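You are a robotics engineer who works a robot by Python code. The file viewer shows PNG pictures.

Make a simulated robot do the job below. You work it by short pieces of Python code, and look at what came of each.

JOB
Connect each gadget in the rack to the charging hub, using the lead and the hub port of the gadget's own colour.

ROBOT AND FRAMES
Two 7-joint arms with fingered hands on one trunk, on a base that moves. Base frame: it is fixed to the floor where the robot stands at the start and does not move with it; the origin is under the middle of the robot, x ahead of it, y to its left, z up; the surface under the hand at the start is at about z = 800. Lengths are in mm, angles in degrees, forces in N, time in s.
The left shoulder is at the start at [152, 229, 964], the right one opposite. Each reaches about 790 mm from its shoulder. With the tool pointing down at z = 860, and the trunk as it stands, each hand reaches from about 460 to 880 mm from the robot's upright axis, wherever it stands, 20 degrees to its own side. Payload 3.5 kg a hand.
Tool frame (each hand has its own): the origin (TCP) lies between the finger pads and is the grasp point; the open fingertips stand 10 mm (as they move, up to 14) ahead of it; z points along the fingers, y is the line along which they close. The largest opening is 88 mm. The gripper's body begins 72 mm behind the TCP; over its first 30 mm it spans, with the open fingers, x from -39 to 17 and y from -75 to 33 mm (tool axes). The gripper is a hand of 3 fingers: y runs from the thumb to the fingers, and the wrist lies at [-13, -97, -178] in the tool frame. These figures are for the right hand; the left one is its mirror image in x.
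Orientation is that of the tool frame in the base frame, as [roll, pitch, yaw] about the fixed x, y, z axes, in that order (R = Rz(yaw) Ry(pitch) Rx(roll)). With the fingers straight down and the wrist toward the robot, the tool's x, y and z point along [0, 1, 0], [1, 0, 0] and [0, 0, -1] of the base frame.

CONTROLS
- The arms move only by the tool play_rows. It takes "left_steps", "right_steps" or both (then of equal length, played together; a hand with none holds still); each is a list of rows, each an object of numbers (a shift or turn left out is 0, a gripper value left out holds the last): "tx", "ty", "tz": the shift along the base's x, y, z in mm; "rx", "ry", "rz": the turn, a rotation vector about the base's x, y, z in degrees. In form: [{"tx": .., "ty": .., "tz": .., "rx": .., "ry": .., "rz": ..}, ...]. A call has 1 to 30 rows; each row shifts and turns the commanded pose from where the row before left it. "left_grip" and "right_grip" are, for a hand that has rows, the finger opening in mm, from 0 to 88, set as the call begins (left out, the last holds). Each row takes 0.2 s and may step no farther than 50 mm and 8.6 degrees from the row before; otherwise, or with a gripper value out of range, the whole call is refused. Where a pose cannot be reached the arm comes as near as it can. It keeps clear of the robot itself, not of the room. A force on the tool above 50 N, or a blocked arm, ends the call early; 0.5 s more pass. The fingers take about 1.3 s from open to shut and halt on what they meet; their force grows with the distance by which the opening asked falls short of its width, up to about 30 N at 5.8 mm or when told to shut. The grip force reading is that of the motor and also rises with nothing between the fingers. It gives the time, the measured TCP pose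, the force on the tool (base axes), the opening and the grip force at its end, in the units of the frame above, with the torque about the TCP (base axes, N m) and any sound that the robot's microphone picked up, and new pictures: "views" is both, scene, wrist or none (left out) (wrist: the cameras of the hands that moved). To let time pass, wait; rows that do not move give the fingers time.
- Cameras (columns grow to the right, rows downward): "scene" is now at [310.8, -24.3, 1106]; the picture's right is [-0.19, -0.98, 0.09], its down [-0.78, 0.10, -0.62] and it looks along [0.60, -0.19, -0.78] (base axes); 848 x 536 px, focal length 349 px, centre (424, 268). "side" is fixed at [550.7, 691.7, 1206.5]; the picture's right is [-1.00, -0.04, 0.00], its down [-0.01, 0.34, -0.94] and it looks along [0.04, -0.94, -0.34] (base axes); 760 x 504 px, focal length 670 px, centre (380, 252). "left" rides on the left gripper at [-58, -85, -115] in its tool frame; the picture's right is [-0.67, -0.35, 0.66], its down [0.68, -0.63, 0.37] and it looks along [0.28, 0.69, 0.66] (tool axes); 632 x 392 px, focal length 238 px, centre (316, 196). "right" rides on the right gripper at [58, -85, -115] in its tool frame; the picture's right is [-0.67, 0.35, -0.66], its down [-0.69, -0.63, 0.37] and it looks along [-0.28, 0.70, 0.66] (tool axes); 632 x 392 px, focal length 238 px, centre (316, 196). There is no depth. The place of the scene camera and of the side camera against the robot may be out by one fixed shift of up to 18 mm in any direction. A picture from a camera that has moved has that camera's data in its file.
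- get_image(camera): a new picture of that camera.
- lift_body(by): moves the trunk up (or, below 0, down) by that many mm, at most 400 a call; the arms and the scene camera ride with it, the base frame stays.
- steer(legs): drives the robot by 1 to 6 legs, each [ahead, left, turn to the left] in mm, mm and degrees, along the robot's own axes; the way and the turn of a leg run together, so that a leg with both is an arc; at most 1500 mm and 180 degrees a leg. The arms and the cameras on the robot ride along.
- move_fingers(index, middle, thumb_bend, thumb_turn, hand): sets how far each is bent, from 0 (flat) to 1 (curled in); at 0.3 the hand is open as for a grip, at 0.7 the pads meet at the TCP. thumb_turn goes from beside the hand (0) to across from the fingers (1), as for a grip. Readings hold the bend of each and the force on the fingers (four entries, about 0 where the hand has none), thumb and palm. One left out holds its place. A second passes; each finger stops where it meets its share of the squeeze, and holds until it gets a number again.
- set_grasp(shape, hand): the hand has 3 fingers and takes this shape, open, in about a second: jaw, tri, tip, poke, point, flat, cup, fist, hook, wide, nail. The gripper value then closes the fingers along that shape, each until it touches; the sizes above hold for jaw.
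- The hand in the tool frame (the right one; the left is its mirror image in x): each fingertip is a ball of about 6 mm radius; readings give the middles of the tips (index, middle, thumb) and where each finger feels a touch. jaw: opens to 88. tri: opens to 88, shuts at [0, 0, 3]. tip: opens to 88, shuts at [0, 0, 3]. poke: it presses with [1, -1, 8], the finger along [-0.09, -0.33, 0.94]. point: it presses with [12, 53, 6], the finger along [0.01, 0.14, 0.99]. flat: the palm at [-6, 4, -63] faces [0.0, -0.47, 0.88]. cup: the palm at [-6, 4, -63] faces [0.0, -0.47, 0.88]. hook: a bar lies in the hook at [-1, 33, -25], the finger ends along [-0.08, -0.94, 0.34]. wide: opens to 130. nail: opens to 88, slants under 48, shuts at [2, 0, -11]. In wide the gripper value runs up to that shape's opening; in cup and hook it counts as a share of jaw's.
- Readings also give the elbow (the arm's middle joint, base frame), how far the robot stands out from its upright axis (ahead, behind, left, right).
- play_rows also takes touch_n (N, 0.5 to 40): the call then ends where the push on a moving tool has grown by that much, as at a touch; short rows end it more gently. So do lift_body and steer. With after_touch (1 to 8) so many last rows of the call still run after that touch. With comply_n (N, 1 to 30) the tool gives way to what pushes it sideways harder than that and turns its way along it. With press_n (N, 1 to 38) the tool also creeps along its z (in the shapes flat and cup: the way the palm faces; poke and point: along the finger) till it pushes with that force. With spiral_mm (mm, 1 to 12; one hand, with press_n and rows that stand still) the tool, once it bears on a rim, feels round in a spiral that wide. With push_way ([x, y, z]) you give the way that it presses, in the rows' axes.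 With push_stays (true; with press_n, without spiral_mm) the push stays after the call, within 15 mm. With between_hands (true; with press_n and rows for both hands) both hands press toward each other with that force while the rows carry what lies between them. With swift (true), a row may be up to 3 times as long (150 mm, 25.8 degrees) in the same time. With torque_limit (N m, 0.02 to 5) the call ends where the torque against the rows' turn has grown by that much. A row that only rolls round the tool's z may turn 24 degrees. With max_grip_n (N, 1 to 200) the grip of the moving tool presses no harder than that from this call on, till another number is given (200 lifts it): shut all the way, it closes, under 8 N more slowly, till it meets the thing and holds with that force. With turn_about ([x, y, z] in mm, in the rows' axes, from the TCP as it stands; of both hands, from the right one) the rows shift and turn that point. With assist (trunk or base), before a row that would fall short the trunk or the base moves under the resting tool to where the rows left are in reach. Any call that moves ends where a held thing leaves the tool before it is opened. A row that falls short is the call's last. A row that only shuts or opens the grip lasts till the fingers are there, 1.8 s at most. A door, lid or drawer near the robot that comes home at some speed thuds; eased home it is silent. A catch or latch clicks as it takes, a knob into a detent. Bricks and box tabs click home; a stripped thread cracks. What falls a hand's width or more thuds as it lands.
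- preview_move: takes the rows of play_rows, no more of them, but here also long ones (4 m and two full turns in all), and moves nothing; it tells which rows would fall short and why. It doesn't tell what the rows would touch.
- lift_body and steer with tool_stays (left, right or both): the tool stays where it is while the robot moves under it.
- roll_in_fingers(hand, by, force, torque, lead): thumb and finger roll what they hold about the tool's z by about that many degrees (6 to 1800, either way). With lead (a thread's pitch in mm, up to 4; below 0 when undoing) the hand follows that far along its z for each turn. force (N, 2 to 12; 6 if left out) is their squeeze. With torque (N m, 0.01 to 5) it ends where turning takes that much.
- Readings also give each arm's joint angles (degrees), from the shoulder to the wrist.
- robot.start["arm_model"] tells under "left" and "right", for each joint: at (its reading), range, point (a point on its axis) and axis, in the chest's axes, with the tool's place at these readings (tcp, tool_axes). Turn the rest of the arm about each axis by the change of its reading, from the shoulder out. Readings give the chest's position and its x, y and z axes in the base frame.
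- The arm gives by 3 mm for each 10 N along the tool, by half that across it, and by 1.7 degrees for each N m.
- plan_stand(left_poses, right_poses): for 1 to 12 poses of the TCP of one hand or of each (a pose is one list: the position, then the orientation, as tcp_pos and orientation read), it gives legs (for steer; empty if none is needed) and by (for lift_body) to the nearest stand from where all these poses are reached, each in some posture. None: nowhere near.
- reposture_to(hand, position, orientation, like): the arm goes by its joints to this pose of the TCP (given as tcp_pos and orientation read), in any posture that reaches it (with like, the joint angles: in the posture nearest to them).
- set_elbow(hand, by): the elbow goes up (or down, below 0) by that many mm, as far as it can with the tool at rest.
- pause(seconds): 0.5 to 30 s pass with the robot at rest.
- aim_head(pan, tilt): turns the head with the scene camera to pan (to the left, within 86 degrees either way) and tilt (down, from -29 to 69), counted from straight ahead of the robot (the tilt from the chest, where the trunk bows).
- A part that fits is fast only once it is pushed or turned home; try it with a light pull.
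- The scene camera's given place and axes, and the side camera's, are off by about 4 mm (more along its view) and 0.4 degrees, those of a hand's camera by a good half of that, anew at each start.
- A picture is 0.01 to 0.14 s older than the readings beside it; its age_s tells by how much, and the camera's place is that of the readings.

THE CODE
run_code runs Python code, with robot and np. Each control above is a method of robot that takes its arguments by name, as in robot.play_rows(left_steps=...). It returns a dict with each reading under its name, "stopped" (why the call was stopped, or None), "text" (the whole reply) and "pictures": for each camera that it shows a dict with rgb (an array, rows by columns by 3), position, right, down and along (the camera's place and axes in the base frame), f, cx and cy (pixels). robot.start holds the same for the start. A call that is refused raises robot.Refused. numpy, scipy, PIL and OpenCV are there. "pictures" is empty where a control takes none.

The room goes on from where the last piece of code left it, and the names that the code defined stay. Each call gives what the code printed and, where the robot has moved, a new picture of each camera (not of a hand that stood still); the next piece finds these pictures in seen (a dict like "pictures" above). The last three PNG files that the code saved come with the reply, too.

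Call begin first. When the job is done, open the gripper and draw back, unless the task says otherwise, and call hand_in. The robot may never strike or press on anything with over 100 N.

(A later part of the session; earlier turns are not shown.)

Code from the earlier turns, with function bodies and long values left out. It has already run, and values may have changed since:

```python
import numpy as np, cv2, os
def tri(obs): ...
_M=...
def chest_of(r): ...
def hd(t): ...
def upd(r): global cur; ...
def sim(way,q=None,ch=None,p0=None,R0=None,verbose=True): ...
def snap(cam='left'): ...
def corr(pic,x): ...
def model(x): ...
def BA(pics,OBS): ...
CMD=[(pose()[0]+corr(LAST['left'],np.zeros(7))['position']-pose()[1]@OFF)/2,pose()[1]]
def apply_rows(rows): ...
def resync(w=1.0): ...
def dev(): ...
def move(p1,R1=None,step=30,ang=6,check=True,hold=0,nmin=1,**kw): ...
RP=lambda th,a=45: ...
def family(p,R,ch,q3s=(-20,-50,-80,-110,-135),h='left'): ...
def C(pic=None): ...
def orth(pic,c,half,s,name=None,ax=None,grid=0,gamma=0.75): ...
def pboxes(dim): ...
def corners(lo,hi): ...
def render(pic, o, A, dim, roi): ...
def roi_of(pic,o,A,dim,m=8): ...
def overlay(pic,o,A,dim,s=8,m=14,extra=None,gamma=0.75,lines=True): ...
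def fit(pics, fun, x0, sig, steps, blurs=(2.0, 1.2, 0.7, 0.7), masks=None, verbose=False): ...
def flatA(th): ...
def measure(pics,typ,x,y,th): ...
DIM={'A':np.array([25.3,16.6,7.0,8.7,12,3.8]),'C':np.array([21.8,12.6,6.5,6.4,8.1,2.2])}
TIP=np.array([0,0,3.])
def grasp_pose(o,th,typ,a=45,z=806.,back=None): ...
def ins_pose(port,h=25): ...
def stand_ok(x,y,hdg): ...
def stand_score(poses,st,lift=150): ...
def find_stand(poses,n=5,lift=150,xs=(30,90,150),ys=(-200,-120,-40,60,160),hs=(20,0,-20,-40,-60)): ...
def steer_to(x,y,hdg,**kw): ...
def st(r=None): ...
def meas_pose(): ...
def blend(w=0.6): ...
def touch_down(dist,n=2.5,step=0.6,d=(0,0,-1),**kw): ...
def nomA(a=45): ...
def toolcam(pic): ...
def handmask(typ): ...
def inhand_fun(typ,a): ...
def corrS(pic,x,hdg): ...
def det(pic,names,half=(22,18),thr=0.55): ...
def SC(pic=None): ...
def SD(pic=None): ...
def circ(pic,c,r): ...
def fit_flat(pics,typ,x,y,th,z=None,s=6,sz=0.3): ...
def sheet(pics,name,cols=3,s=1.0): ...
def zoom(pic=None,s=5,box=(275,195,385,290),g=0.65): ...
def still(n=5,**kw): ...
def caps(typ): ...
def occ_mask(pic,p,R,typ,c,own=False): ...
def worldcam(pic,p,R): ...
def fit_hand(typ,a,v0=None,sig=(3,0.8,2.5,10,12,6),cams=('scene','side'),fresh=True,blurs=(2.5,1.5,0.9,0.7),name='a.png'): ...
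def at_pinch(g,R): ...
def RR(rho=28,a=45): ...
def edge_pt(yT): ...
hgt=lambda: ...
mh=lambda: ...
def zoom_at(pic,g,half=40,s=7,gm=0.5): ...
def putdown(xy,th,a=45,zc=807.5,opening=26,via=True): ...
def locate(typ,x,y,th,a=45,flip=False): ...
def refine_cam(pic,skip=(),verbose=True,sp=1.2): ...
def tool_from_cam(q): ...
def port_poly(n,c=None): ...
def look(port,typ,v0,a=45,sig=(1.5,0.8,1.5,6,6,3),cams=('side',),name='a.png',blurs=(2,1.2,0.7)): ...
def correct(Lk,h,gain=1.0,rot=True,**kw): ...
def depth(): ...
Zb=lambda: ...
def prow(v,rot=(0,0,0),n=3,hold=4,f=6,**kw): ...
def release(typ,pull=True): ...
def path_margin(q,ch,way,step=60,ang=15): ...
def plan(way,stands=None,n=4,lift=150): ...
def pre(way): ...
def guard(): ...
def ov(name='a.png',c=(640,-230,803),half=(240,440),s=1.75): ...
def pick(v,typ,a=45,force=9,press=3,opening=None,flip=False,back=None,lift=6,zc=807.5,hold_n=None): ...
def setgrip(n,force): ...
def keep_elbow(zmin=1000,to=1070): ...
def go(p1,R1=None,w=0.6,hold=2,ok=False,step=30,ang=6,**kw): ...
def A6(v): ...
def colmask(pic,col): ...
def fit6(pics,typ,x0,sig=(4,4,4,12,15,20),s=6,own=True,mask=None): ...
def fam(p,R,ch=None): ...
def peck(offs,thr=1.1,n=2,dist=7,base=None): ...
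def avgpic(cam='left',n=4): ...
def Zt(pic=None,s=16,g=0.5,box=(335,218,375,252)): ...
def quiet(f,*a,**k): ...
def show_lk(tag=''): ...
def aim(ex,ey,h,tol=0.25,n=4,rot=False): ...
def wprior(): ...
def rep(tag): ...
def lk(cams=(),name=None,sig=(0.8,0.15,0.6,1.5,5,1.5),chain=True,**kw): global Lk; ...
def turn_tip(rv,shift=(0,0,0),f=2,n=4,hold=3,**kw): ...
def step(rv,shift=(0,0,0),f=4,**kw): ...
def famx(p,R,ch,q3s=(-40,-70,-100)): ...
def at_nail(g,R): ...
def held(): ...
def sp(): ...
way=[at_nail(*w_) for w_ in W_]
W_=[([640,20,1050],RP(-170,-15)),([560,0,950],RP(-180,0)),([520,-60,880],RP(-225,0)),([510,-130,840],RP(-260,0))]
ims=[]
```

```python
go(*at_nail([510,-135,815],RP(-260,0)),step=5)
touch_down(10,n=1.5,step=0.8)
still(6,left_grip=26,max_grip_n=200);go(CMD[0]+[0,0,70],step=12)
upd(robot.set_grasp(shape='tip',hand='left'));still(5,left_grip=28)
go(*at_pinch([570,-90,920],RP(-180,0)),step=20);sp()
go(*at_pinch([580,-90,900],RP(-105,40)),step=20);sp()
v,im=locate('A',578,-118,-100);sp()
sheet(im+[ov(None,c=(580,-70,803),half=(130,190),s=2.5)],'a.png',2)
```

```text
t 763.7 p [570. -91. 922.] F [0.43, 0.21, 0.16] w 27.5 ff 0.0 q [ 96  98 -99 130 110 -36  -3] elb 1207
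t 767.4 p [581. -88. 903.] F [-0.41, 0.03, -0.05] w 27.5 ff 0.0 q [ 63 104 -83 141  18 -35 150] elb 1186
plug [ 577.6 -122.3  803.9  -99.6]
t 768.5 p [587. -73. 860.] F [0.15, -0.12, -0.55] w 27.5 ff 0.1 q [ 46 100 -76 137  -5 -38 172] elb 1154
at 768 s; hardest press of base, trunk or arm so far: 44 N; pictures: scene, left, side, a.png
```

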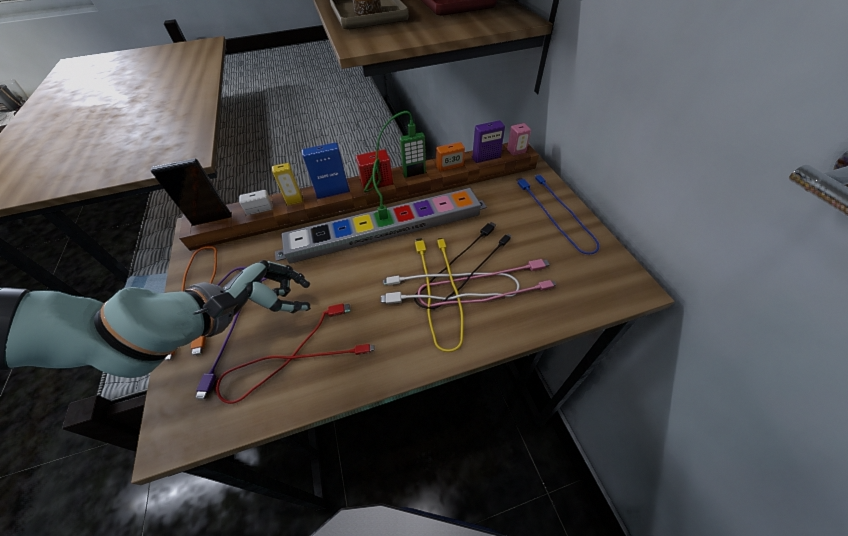

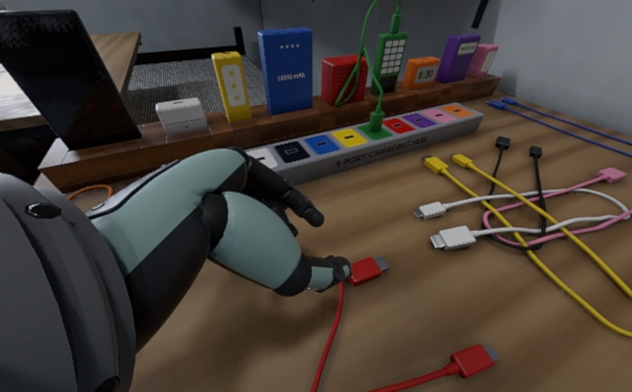

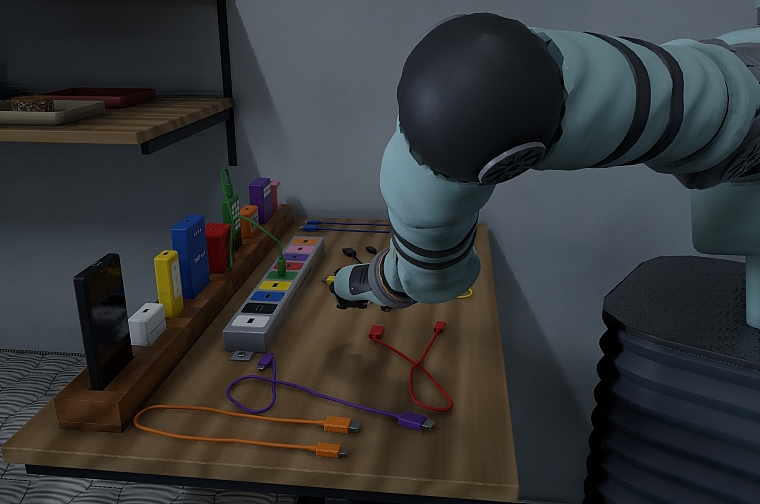

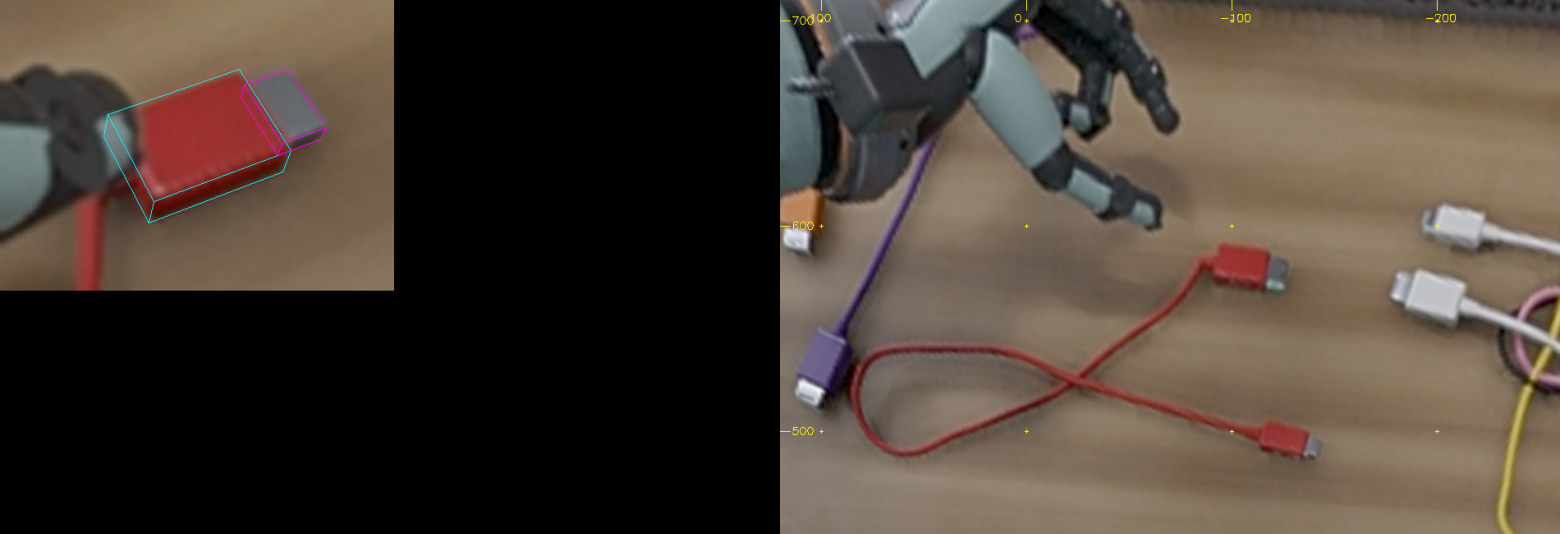

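```python
def postures(p,R,ch=None,q3s=range(-30,-125,-10)):
    ch=ch or chest_of(cur);m=_M['left'];out=[];q=np.array(cur['left_joint angles'],float)
    for mg,q,pts in family(p,R,ch,q3s=q3s):
        if q[5]>0: continue
        g=np.minimum(q-m['rg'][:,0],m['rg'][:,1]-q);g[3]=60
        out.append((min(g.min(),abs(q[5])*1.5,(pts[3][2]-960)/2),q,pts[3][2]))
    return out
def tune_elbow(*poses,verbose=True):
    here={round(q[2]):z for s,q,z in postures(*CMD)};sc={k:99 for k in here}
    for ps in (poses or [tuple(CMD)]):
        d={round(q[2]):s for s,q,z in postures(*ps)}
        sc={k:min(v,d.get(k,-99)) for k,v in sc.items()}
    if not sc: print('no postures');return
    k=max(sc,key=sc.get);dz=here[k]-cur['left_elbow'][2]
    if abs(dz)>20 and sc[k]>-50: upd(robot.set_elbow(hand='left',by=float(dz)))
    if verbose: print('elbow: q3',k,'score',round(sc[k]),'dz',round(dz),np.round(cur['left_joint angles']).astype(int),int(cur['left_elbow'][2]))
tune_elbow(grasp_pose(v,v[3],'A'))
v,im=fit_flat([C(snap())],'A',v[0],v[1],v[3]);print(v)
pick(v,'A',force=7,press=4);sp();print(cur.get('left_touch'),cur['left_fingertips'])
go(CMD[0]+[0,0,45],step=8);sp()
H=fit_hand('A',45,v0=[0,-0.8,-2,0,0,0],sig=(2,0.5,2,8,10,4))
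```

```text
elbow: q3 -40 score 30 dz -39 [ 13  94 -38 136   7 -36 154] 1118
[ 576.7 -122.6  803.9  -99.3]
down: pinch z 807.4 [2.5, 0.0, 0.0, 0.0, 3.2, 0.1]
t 779.9 stop None dev [ 0.3  0.9 -0.5] [0.1 0.  0.2] F [0.3, -0.3, -0.9] [0.29, -0.33, -0.26] w 11.7 gf 3.3 ff [4.3, 0.1, 0.0, 0.1, 4.4, 0.0] q [ 17.  79. -44. 132.  10. -45. 147.] 
t 779.9 p [ 579. -108.  816.] F [0.29, -0.33, -0.26] w 11.7 ff 4.3 q [ 17  79 -44 132  10 -45 147] elb 1038
[[-0.3, 9.4, 4.4], None, [0.3, -8.2, 3.5]] [[-0.5, 12.6, 4.1], [7.4, -3.1, -45.5], [0.3, -13.2, 3.2]]
t 781.8 p [ 578. -107.  861.] F [-0.48, 0.0, 0.06] w 10.7 ff 4.2 q [ 20  86 -41 138  18 -48 148] elb 1076
in hand d,w,u,roll,pitch,yaw [-2.2 -0.8 -1.4 -5.4 -1.6  2.9] sd [0.1 0.2 0.3 0.9 0.7 0.6] shift [-1.3  0.9 -0.2] tip [-13.    0.4  17.1]
at 782 s; hardest press of base, trunk or arm so far: 44 N; pictures: scene, left, side, a.png
```

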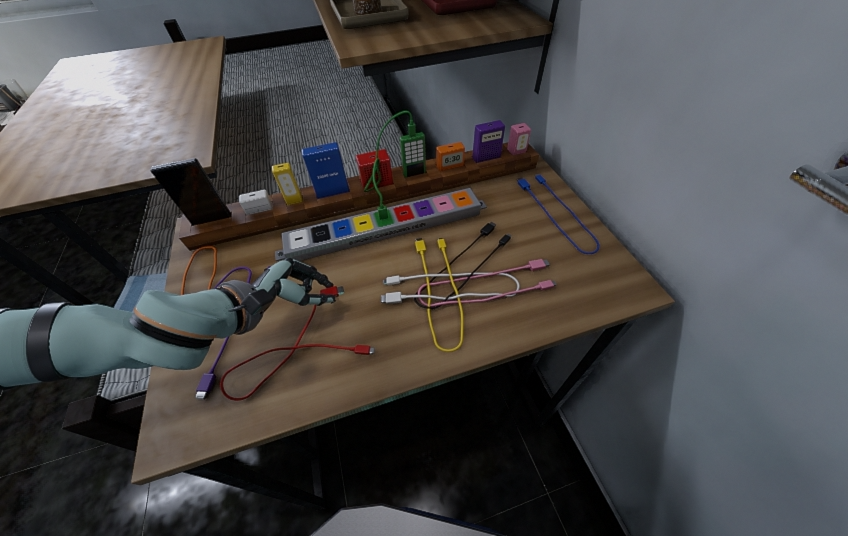

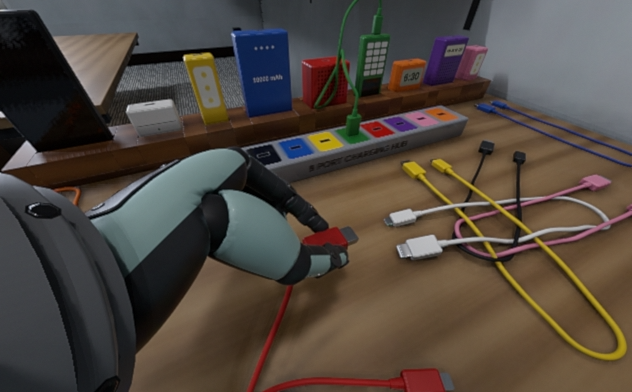

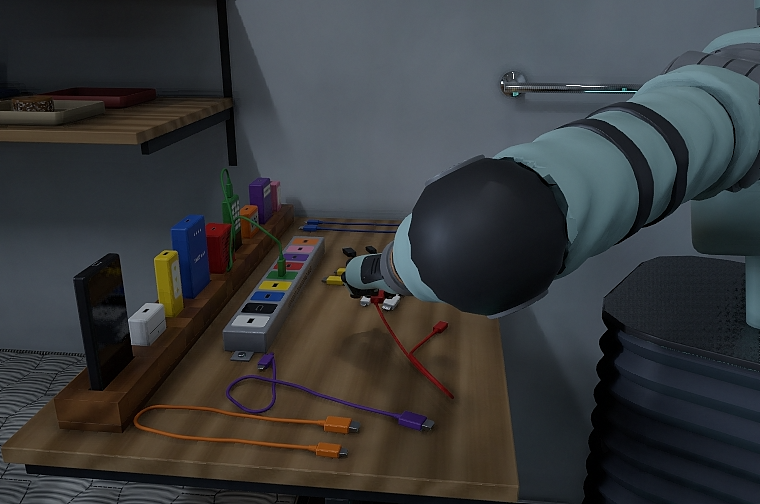

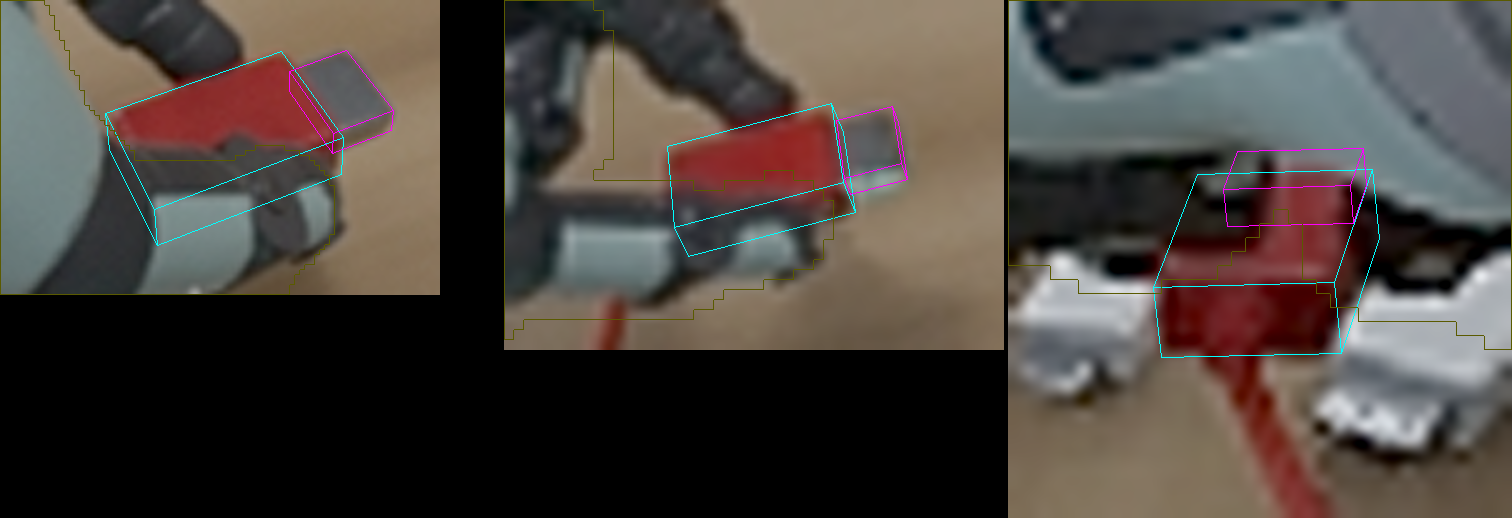

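```python
def wmid(n=3):
    ws=[]
    for i in range(n):
        t=cur.get('left_touch')
        if t and t[0] is not None and t[2] is not None: ws.append((t[0][1]+t[2][1])/2)
        f=cur['left_fingertips'];ws.append((f[0][1]+f[2][1])/2+0.8)
        if i<n-1: still(1)
    return float(np.mean(ws))
def hfit(typ,v0,sig=(1.5,0.2,2,3,6,3),blurs=(1.5,0.9,0.7),a=45):
    return quiet(fit_hand,typ,a,v0=v0,sig=sig,cams=(),blurs=blurs,name=None)
w0=wmid();print(w0)
H=hfit('A',[-1.5,w0,-3,0,0,1]);print(H['v'])
Rc,uc=RR(28);ge=edge_pt(-25)
way=[at_pinch(ge+uc*45,Rc),at_pinch(ge+uc*12,Rc),at_pinch(ge+uc*3.5,Rc)]
sim(way);pre(way)
for w_ in way[1:2]: print([(round(s),round(q[2]),int(z)) for s,q,z in postures(*w_)])
```

```text
0.5166666666666666
[-1.5  0.6 -3.1 -2.4 -2.2  2.7]
   [688.6 -73.5 871.9] q [  9.  77. -30. 121. -21. -41. 154.] err 0.0 elb [ 469.  325. 1031.] (48.1, 'hub', 'h12')
   [704.1 -74.6 842.8] q [ 10.  72. -31. 114. -28. -37. 154.] err 0.0 elb [ 467.  315. 1006.] (15.4, 'hub', 'h10')
   [708.1 -74.9 835.3] q [ 11.  71. -32. 112. -29. -36. 155.] err 0.3 elb [467. 312. 999.] (6.9, 'hub', 'h10')
preview: every row is in reach
[(19, -30, 1002), (8, -40, 1028), (0, -50, 1049), (-6, -60, 1066), (-5, -70, 1080), (0, -80, 1093), (4, -90, 1104), (8, -100, 1115), (12, -110, 1126), (17, -120, 1137)]
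at 782 s; hardest press of base, trunk or arm so far: 44 N; pictures: scene, side
```

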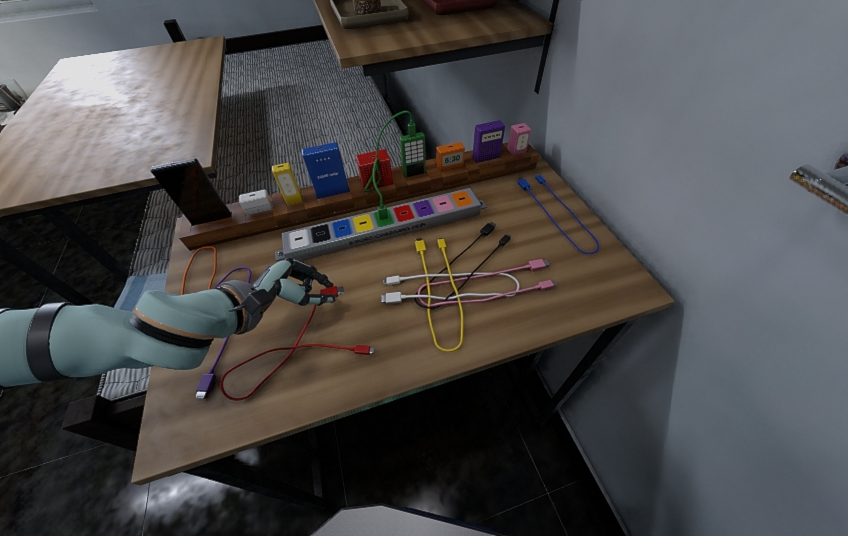

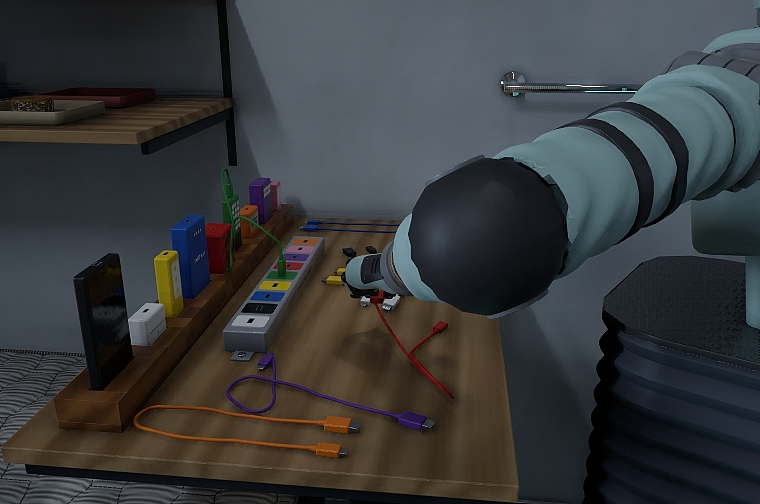

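```python
def centre(typ,H,target=-0.2,yT=-25,grip=2.5,hold=7):
    global Hc
    Rc,uc=RR(28);ge=edge_pt(yT);A0=Rc@nomA(45);v=H['v'].copy();T=DIM[typ][2]/2
    g0=ge+uc*(T-v[2])-A0[:,1]*v[1]
    go(*at_pinch(g0+uc*35,Rc),step=12,ang=4)
    go(*at_pinch(g0+uc*8,Rc),step=6,w=0.4);go(*at_pinch(g0+uc*3,Rc),step=2,w=0.3)
    r=touch_down(7,n=1.5,step=0.5,d=-uc);print('contact at',round((meas_pose()[0]+Rc@TIP-g0)@uc,1),cur['left_finger forces'])
    still(5,left_grip=0,max_grip_n=grip);ims=[Zb()]
    Hc=hfit(typ,v);print('ff',cur['left_finger forces'][0],Hc['v'].round(1))
    for i in range(6):
        need=target-Hc['v'][2]
        if need<0.5: break
        move(CMD[0]-uc*min(1.6,need+0.4),step=0.5,hold=3,check=False,views='wrist')
        Hc=hfit(typ,np.r_[Hc['v'][0],v[1],Hc['v'][2]+0.5,Hc['v'][3]*0.5,Hc['v'][4],Hc['v'][5]*0.5]);ims.append(Zb())
        F=np.array(cur['left_mean force'])@uc;print('F %.1f'%F,'ff',cur['left_finger forces'][0],Hc['v'].round(1))
        if F>9: break
    still(5,left_grip=0,max_grip_n=hold)
    go(CMD[0]+uc*12,step=3);go(CMD[0]+uc*30,step=8);sp();ims.append(Zb())
    return ims
ims=centre('A',H)
w0=wmid();H=fit_hand('A',45,v0=np.r_[Hc['v'][0],w0,Hc['v'][2],0,0,0],sig=(2,0.3,2,5,8,3),name=None)
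sheet(ims+H['ims'],'a.png',4)
```

```text
contact at 6.6 [6.9, 0.0, 0.0, 0.0, 6.8, 0.1]
ff 4.4 [-2.5  0.5 -7.7 -9.  -7.4 -1.4]
F 7.4 ff 5.9 [-2.6  0.6 -7.8 -8.9 -7.5 -1.5]
F 11.2 ff 9.9 [ -2.8   0.6  -6.7 -10.   -8.3  -1.6]
t 797.2 p [686. -73. 875.] F [-0.4, 0.64, -0.04] w 6.2 ff 0.8 q [  3  72 -20 122 -18 -38 144] elb 1011
in hand d,w,u,roll,pitch,yaw [-3.8 -0.4 -9.   0.7 -6.8 -1. ] sd [0.1 0.2 0.3 0.9 0.9 0.5] shift [-0.4  0.6 -0.5] tip [-7.7 -0.7 19.8]
at 798 s; hardest press of base, trunk or arm so far: 44 N; pictures: scene, left, side, a.png
```

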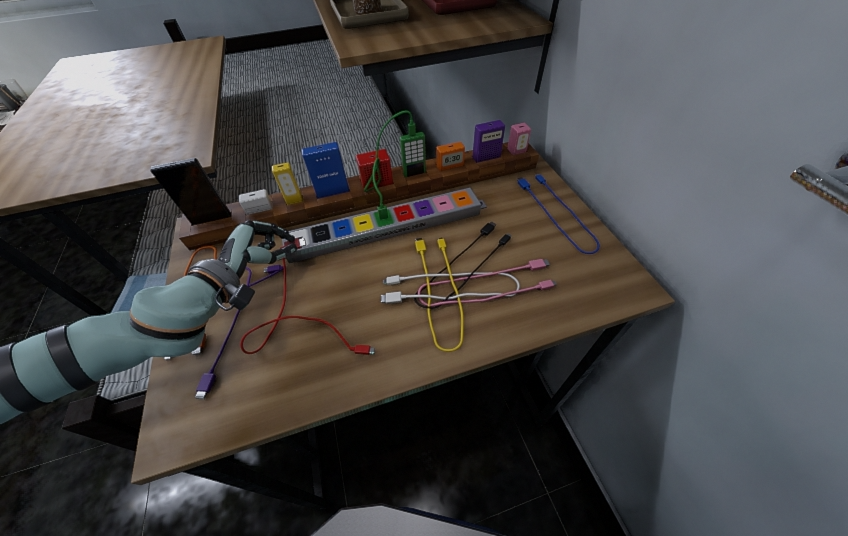

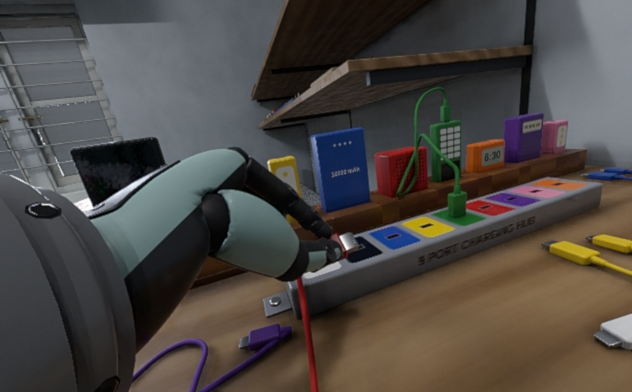

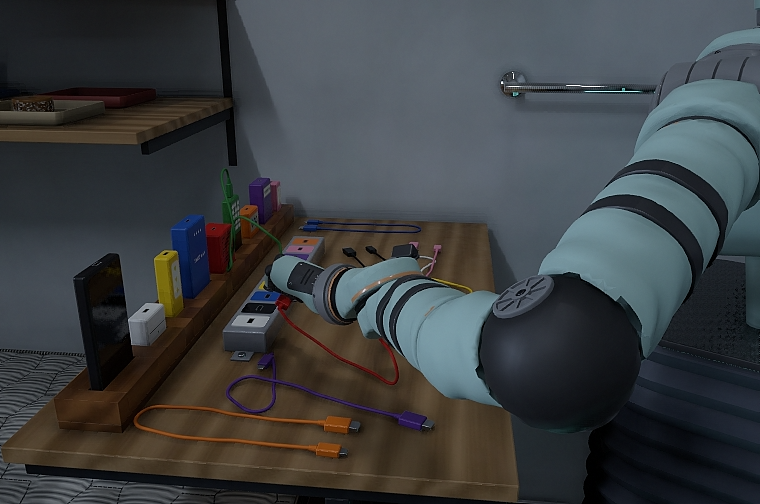

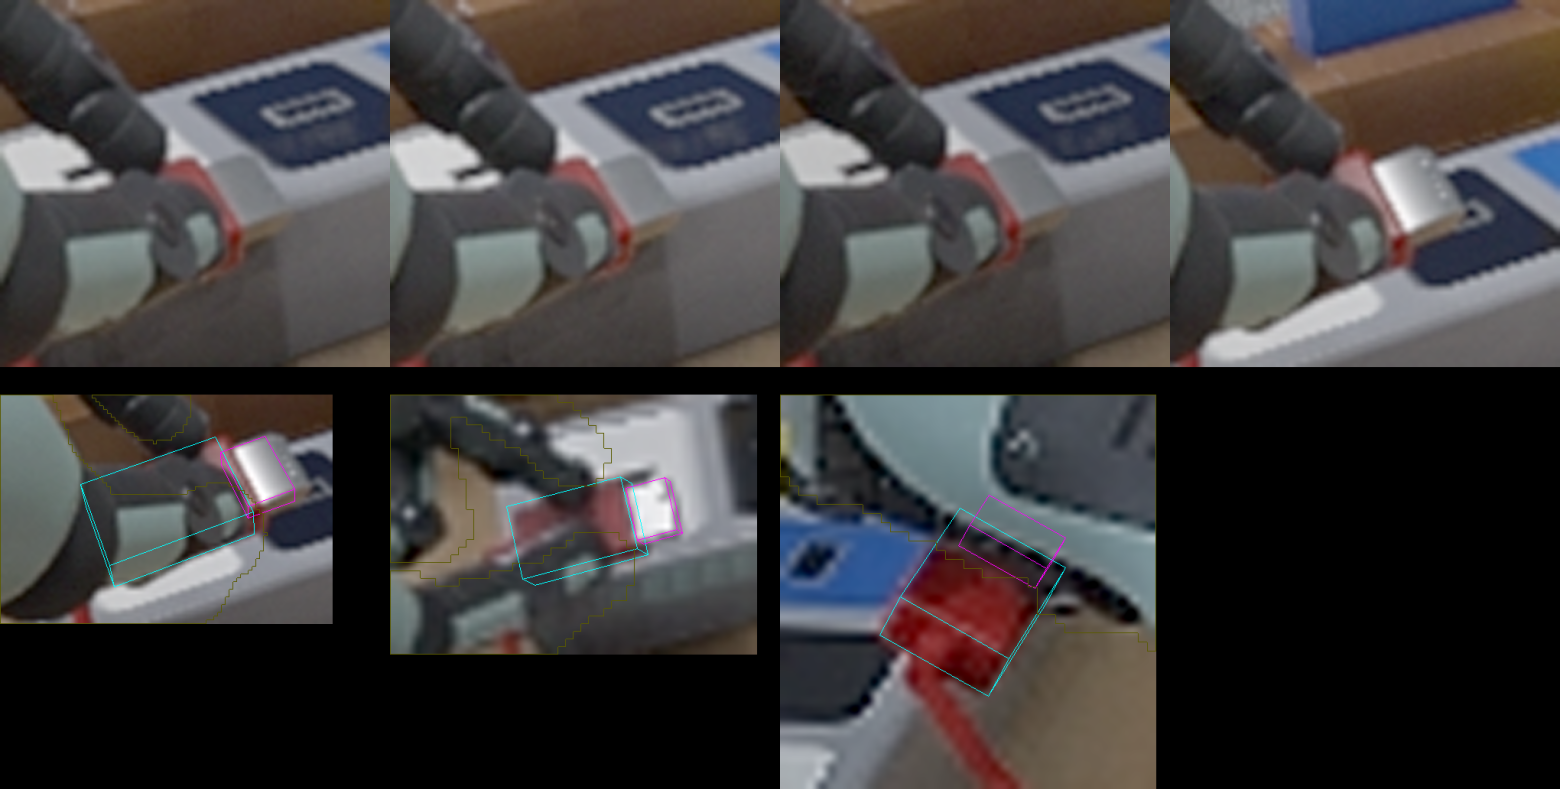

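```python
r=move(*at_pinch([650,-105,845],RR(12)[0]),step=20,ang=8,views='wrist');sp()
r=move(*at_pinch([630,-125,818],RP(-98,45)),step=15,ang=8,views='wrist',hold=1);sp()
z1=Zb()
touch_down(8,n=1.5,step=1);still(5,left_grip=28,max_grip_n=200);go(CMD[0]+[0,0,40],step=12)
v,im=locate('A',628,-135,-98)
sheet([z1]+im,'a.png',2)
```

```text
t 798.9 p [ 650. -103.  847.] F None w 8.1 ff 1.4 q [ 13  74 -31 126   6 -46 140] elb 1019
t 800.2 p [ 630. -123.  820.] F None w 9.3 ff 0.9 q [ 23  76 -42 123  20 -41 136] elb 1029
plug [ 632.4 -138.6  803.9  -97.1]
at 806 s; hardest press of base, trunk or arm so far: 44 N; pictures: scene, left, side, a.png
```

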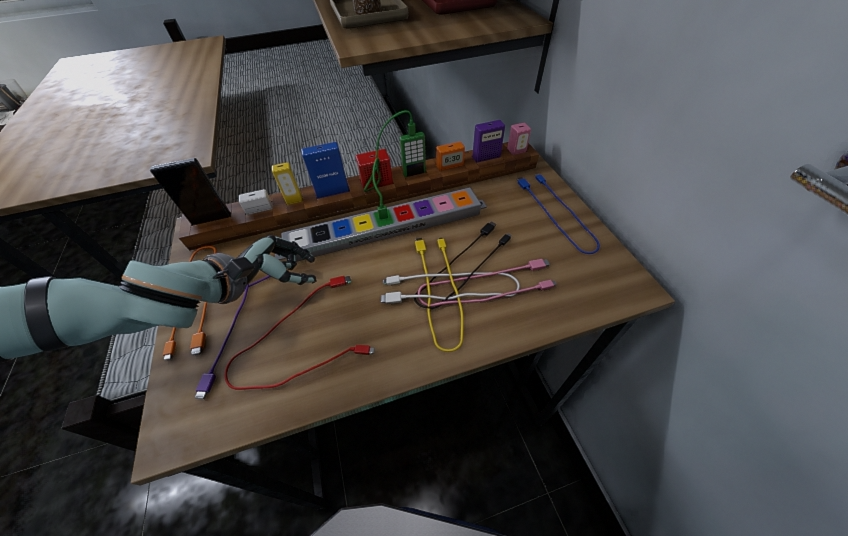

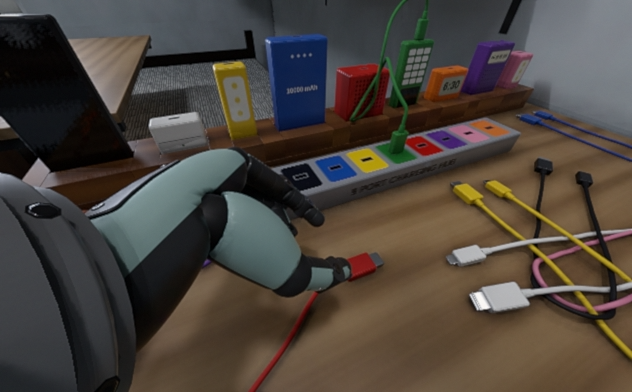

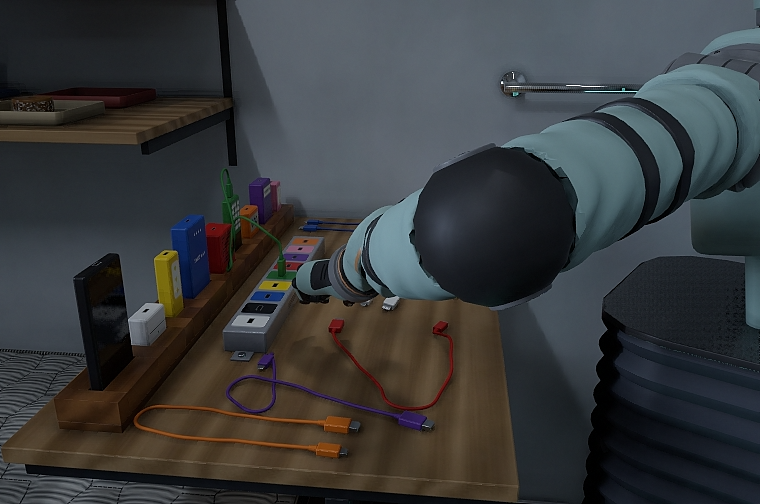

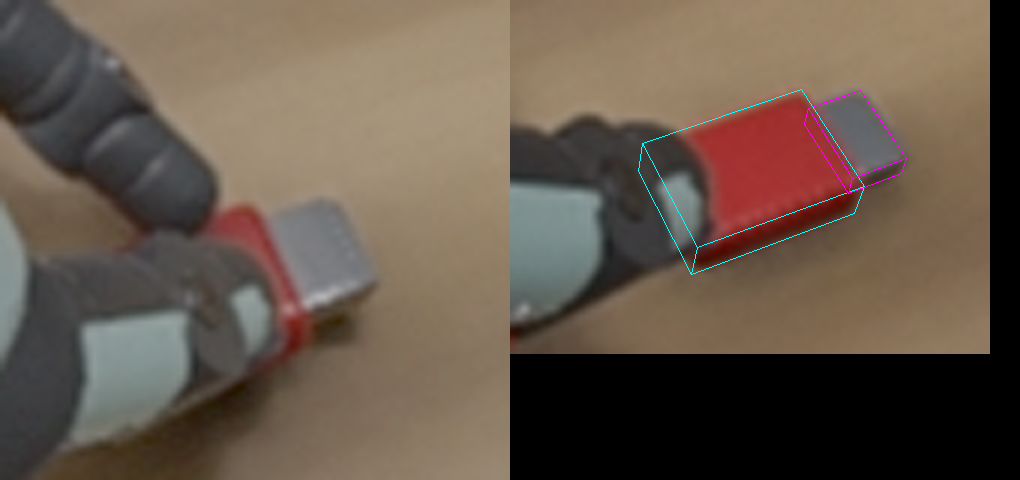

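```python
def pick2(v,typ,a=45,force=7,press=14,flip=False,back=None,opening=None,zc=807.5,lift=7):
    th=v[3];g=np.array([v[0],v[1],zc])-hd(th)*(DIM[typ][0]/2+0.5 if back is None else back)
    R=RP(th+(180 if flip else 0),a)
    go(*at_pinch(g+[0,0,22],R),left_grip=opening or DIM[typ][1]+11,max_grip_n=200)
    go(*at_pinch(g+[0,0,7],R),step=6,w=0.4);go(*at_pinch(g+[0,0,3],R),step=2,w=0.3)
    r=touch_down(8,n=2,step=0.5);P=dict(push_way=[0,0,-1],push_stays=True)
    still(3,press_n=2,**P);zz=(meas_pose()[0]+R@TIP)[2];print('down: pinch z %.1f'%zz,cur['left_finger forces'])
    if zz>810.3: raise RuntimeError('fingers stand on something')
    still(8,left_grip=0,max_grip_n=4,press_n=2,**P);ims=[Zb()];print('shut',cur['left_finger forces'],cur['left_width'])
    still(7,press_n=press,**P);print('pressed z %.1f'%(meas_pose()[0]+R@TIP)[2],cur['left_mean force'],cur['left_finger forces'],cur['left_width'],cur['left_fingertips']);ims.append(Zb())
    still(4,left_grip=0,max_grip_n=force,press_n=press,**P);print('tight',cur['left_finger forces'],cur['left_width'])
    still(1);blend(1.0)
    go(CMD[0]+[0,0,lift+press*0.15],step=3,w=0.5);ims.append(Zb());sp()
    return ims
ims=pick2(v,'A',back=14.5)
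w0=wmid(2);Hc=hfit('A',[0,w0,-3,0,0,0]);print(w0,Hc['v'].round(1))
for i in range(4):
    still(10);Hc=hfit('A',np.r_[Hc['v'][0],w0,Hc['v'][2],0,Hc['v'][4],0]);print(cur['time_s'],cur['left_finger forces'][0],Hc['v'].round(1))
sheet(ims+[Zb()],'a.png',4)
```

```text
down: pinch z 807.9 [0.0, 0.1, 0.0, 0.0, 1.4, 0.1]
shut [6.2, 0.0, 0.0, 0.0, 5.9, 0.0] 7.7
pressed z 808.0 [0.99, 0.34, 11.56] [18.6, 0.0, 0.1, 0.0, 8.2, 0.0] 7.5 [[-0.7, 10.1, 4.2], [7.6, -1.8, -46.2], [-0.9, -15.7, 3.1]]
tight [15.8, 0.1, 0.0, 0.0, 12.1, 0.0] 6.8
t 817.3 p [ 634. -122.  816.] F [0.58, 0.14, 0.2] w 7.0 ff 5.0 q [ 21  75 -40 122  19 -41 136] elb 1020
-1.2874999999999999 [ 0.  -1.2 -3.7 -1.3  0.4  2.1]
819.7 5.0 [ 0.3 -1.2 -3.1 -2.8  1.2  4.3]
821.8 5.1 [ 0.4 -1.2 -3.2 -2.4  1.4  4.7]
823.9 5.1 [ 0.4 -1.2 -3.1 -2.2  1.7  4.8]
826.0 5.1 [ 0.4 -1.2 -3.2 -2.4  1.7  4.8]
at 826 s; hardest press of base, trunk or arm so far: 44 N; pictures: scene, left, side, a.png
```

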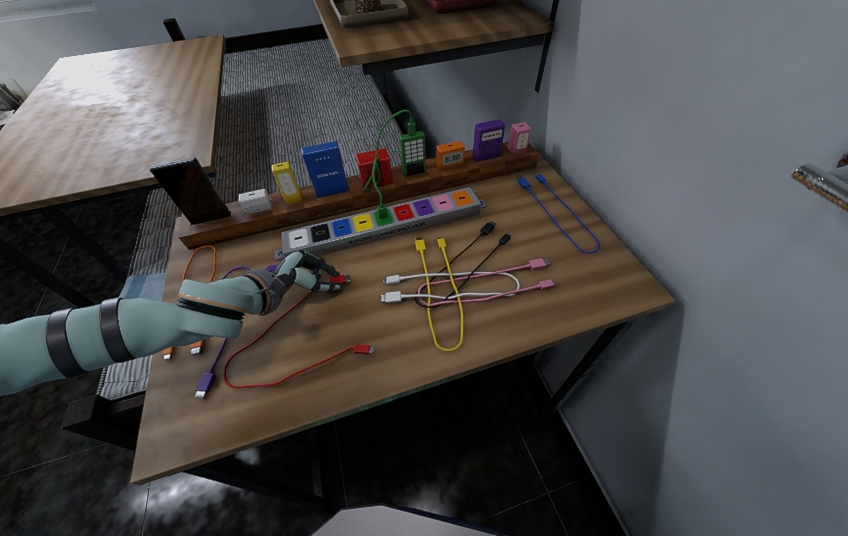

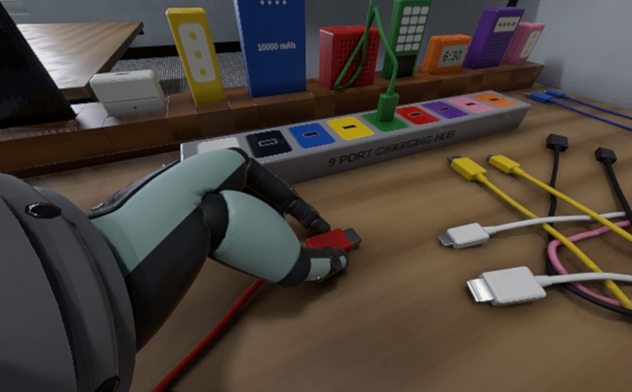

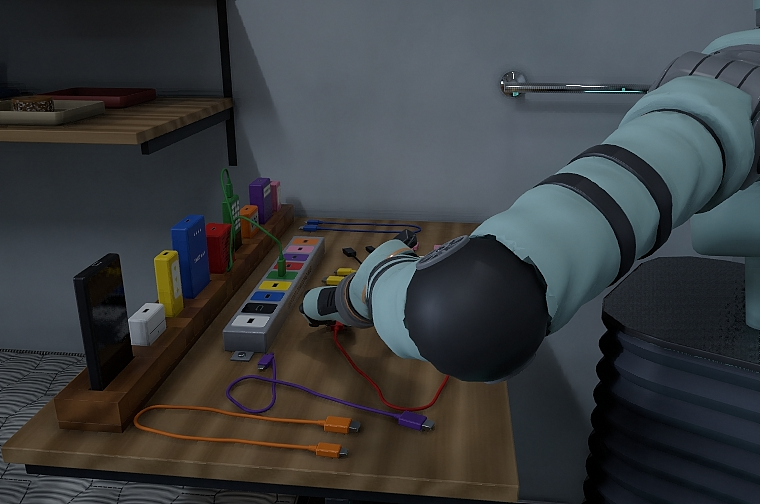

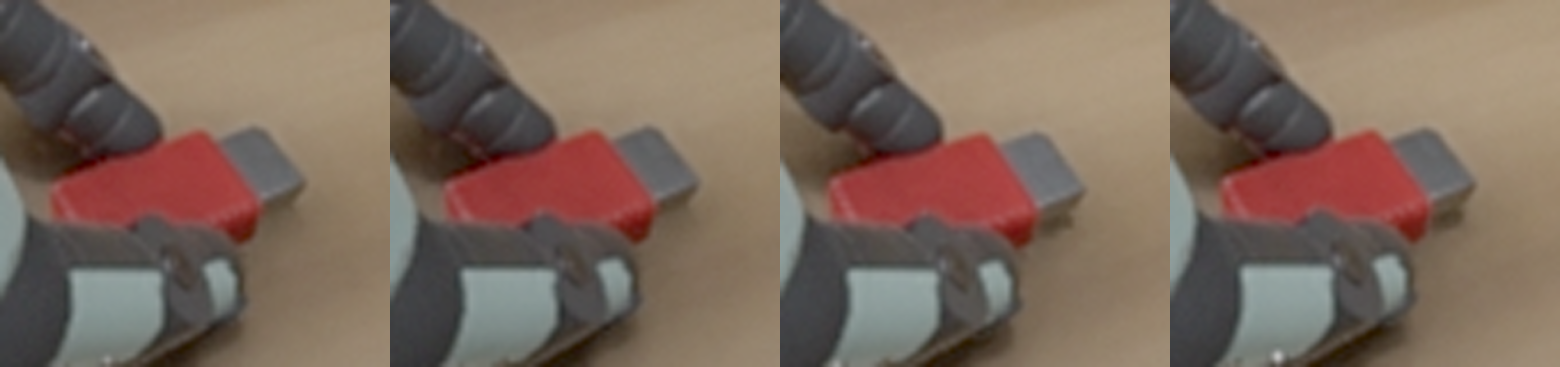

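```python
def chk(typ,tag=''):
    global Hc
    v=Hc['v'];Hc=hfit(typ,np.r_[v[0],v[1],v[2],v[3]*0.5,v[4],v[5]*0.7]);print(tag,'t',cur['time_s'],'ff',cur['left_finger forces'][0],'w',cur['left_width'],'hand',Hc['v'].round(1));return Hc['v']
def centre(typ,target=-0.2,yT=-25,grip=2.5,hold=7):
    global Hc
    Rc,uc=RR(28);ge=edge_pt(yT);A0=Rc@nomA(45);T=DIM[typ][2]/2;ims=[]
    G=lambda v: ge+uc*(T-v[2])-A0[:,1]*v[1]
    v=Hc['v']
    go(CMD[0]*[1,1,0]+[0,0,max(850,CMD[0][2])],step=12,hold=0,w=0);v=chk(typ,'up')
    go(*at_pinch(G(v)+uc*16,Rc),step=15,ang=5,hold=1);v=chk(typ,'over');ims.append(Zb())
    if v[2]<-5.5: raise RuntimeError('creeping')
    go(*at_pinch(G(v)+uc*3,Rc),step=4,w=0.3,hold=1)
    r=touch_down(7,n=1.5,step=0.6,d=-uc);print('contact at',round((meas_pose()[0]+Rc@TIP-G(v))@uc,1),cur['left_finger forces'])
    still(4,left_grip=0,max_grip_n=grip);ims.append(Zb());v=chk(typ,'loose')
    for i in range(7):
        need=target-v[2]
        if need<0.5: break
        move(CMD[0]-uc*min(1.5,need+0.4),step=0.5,hold=3,check=False,views='wrist')
        F=np.array(cur['left_mean force'])@uc;v=chk(typ,'F %.1f'%F);ims.append(Zb())
        if F>10: break
    still(5,left_grip=0,max_grip_n=hold)
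    go(CMD[0]+uc*12,step=3);chk(typ,'off');ims.append(Zb())
    return ims
ims=centre('A')
sheet(ims,'a.png',4)
```

```text
up t 827.1 ff 4.9 w 7.0 hand [ 0.6 -1.  -3.7 -4.6 -1.7  4.7]
over t 828.7 ff 4.8 w 8.2 hand [ 0.1 -0.9 -3.6 -4.5 -4.7  2.1]
contact at 0.1 [4.9, 0.0, 0.0, 0.0, 5.1, 0.0]
loose t 832.5 ff 4.4 w 6.5 hand [ 0.9 -0.7 -4.5 -7.3 -4.6  0.8]
F 2.3 t 834.0 ff 4.4 w 9.7 hand [ 1.  -0.6 -4.4 -6.8 -4.6  0.6]
F 4.4 t 835.5 ff 4.9 w 9.8 hand [ 1.2 -0.4 -3.7 -6.1 -4.4  0.9]
F 6.0 t 837.0 ff 4.8 w 9.8 hand [ 1.4 -0.3 -3.3 -4.7 -4.5  1. ]
F 5.5 t 838.5 ff 3.9 w 10.3 hand [ 2.2 -0.3 -2.8 -4.2 -4.6  0.6]
F 5.8 t 840.0 ff 4.6 w 10.3 hand [ 2.1 -0.3 -1.4 -4.  -4.2  0.4]
F 6.6 t 841.5 ff 5.3 w 10.3 hand [ 1.8 -0.2 -0.1 -4.1 -3.9  0.2]
off t 843.9 ff 4.7 w 8.4 hand [ 0.5  0.1  0.  -2.7 -3.5 -2.5]
at 844 s; hardest press of base, trunk or arm so far: 44 N; pictures: scene, left, side, a.png
```

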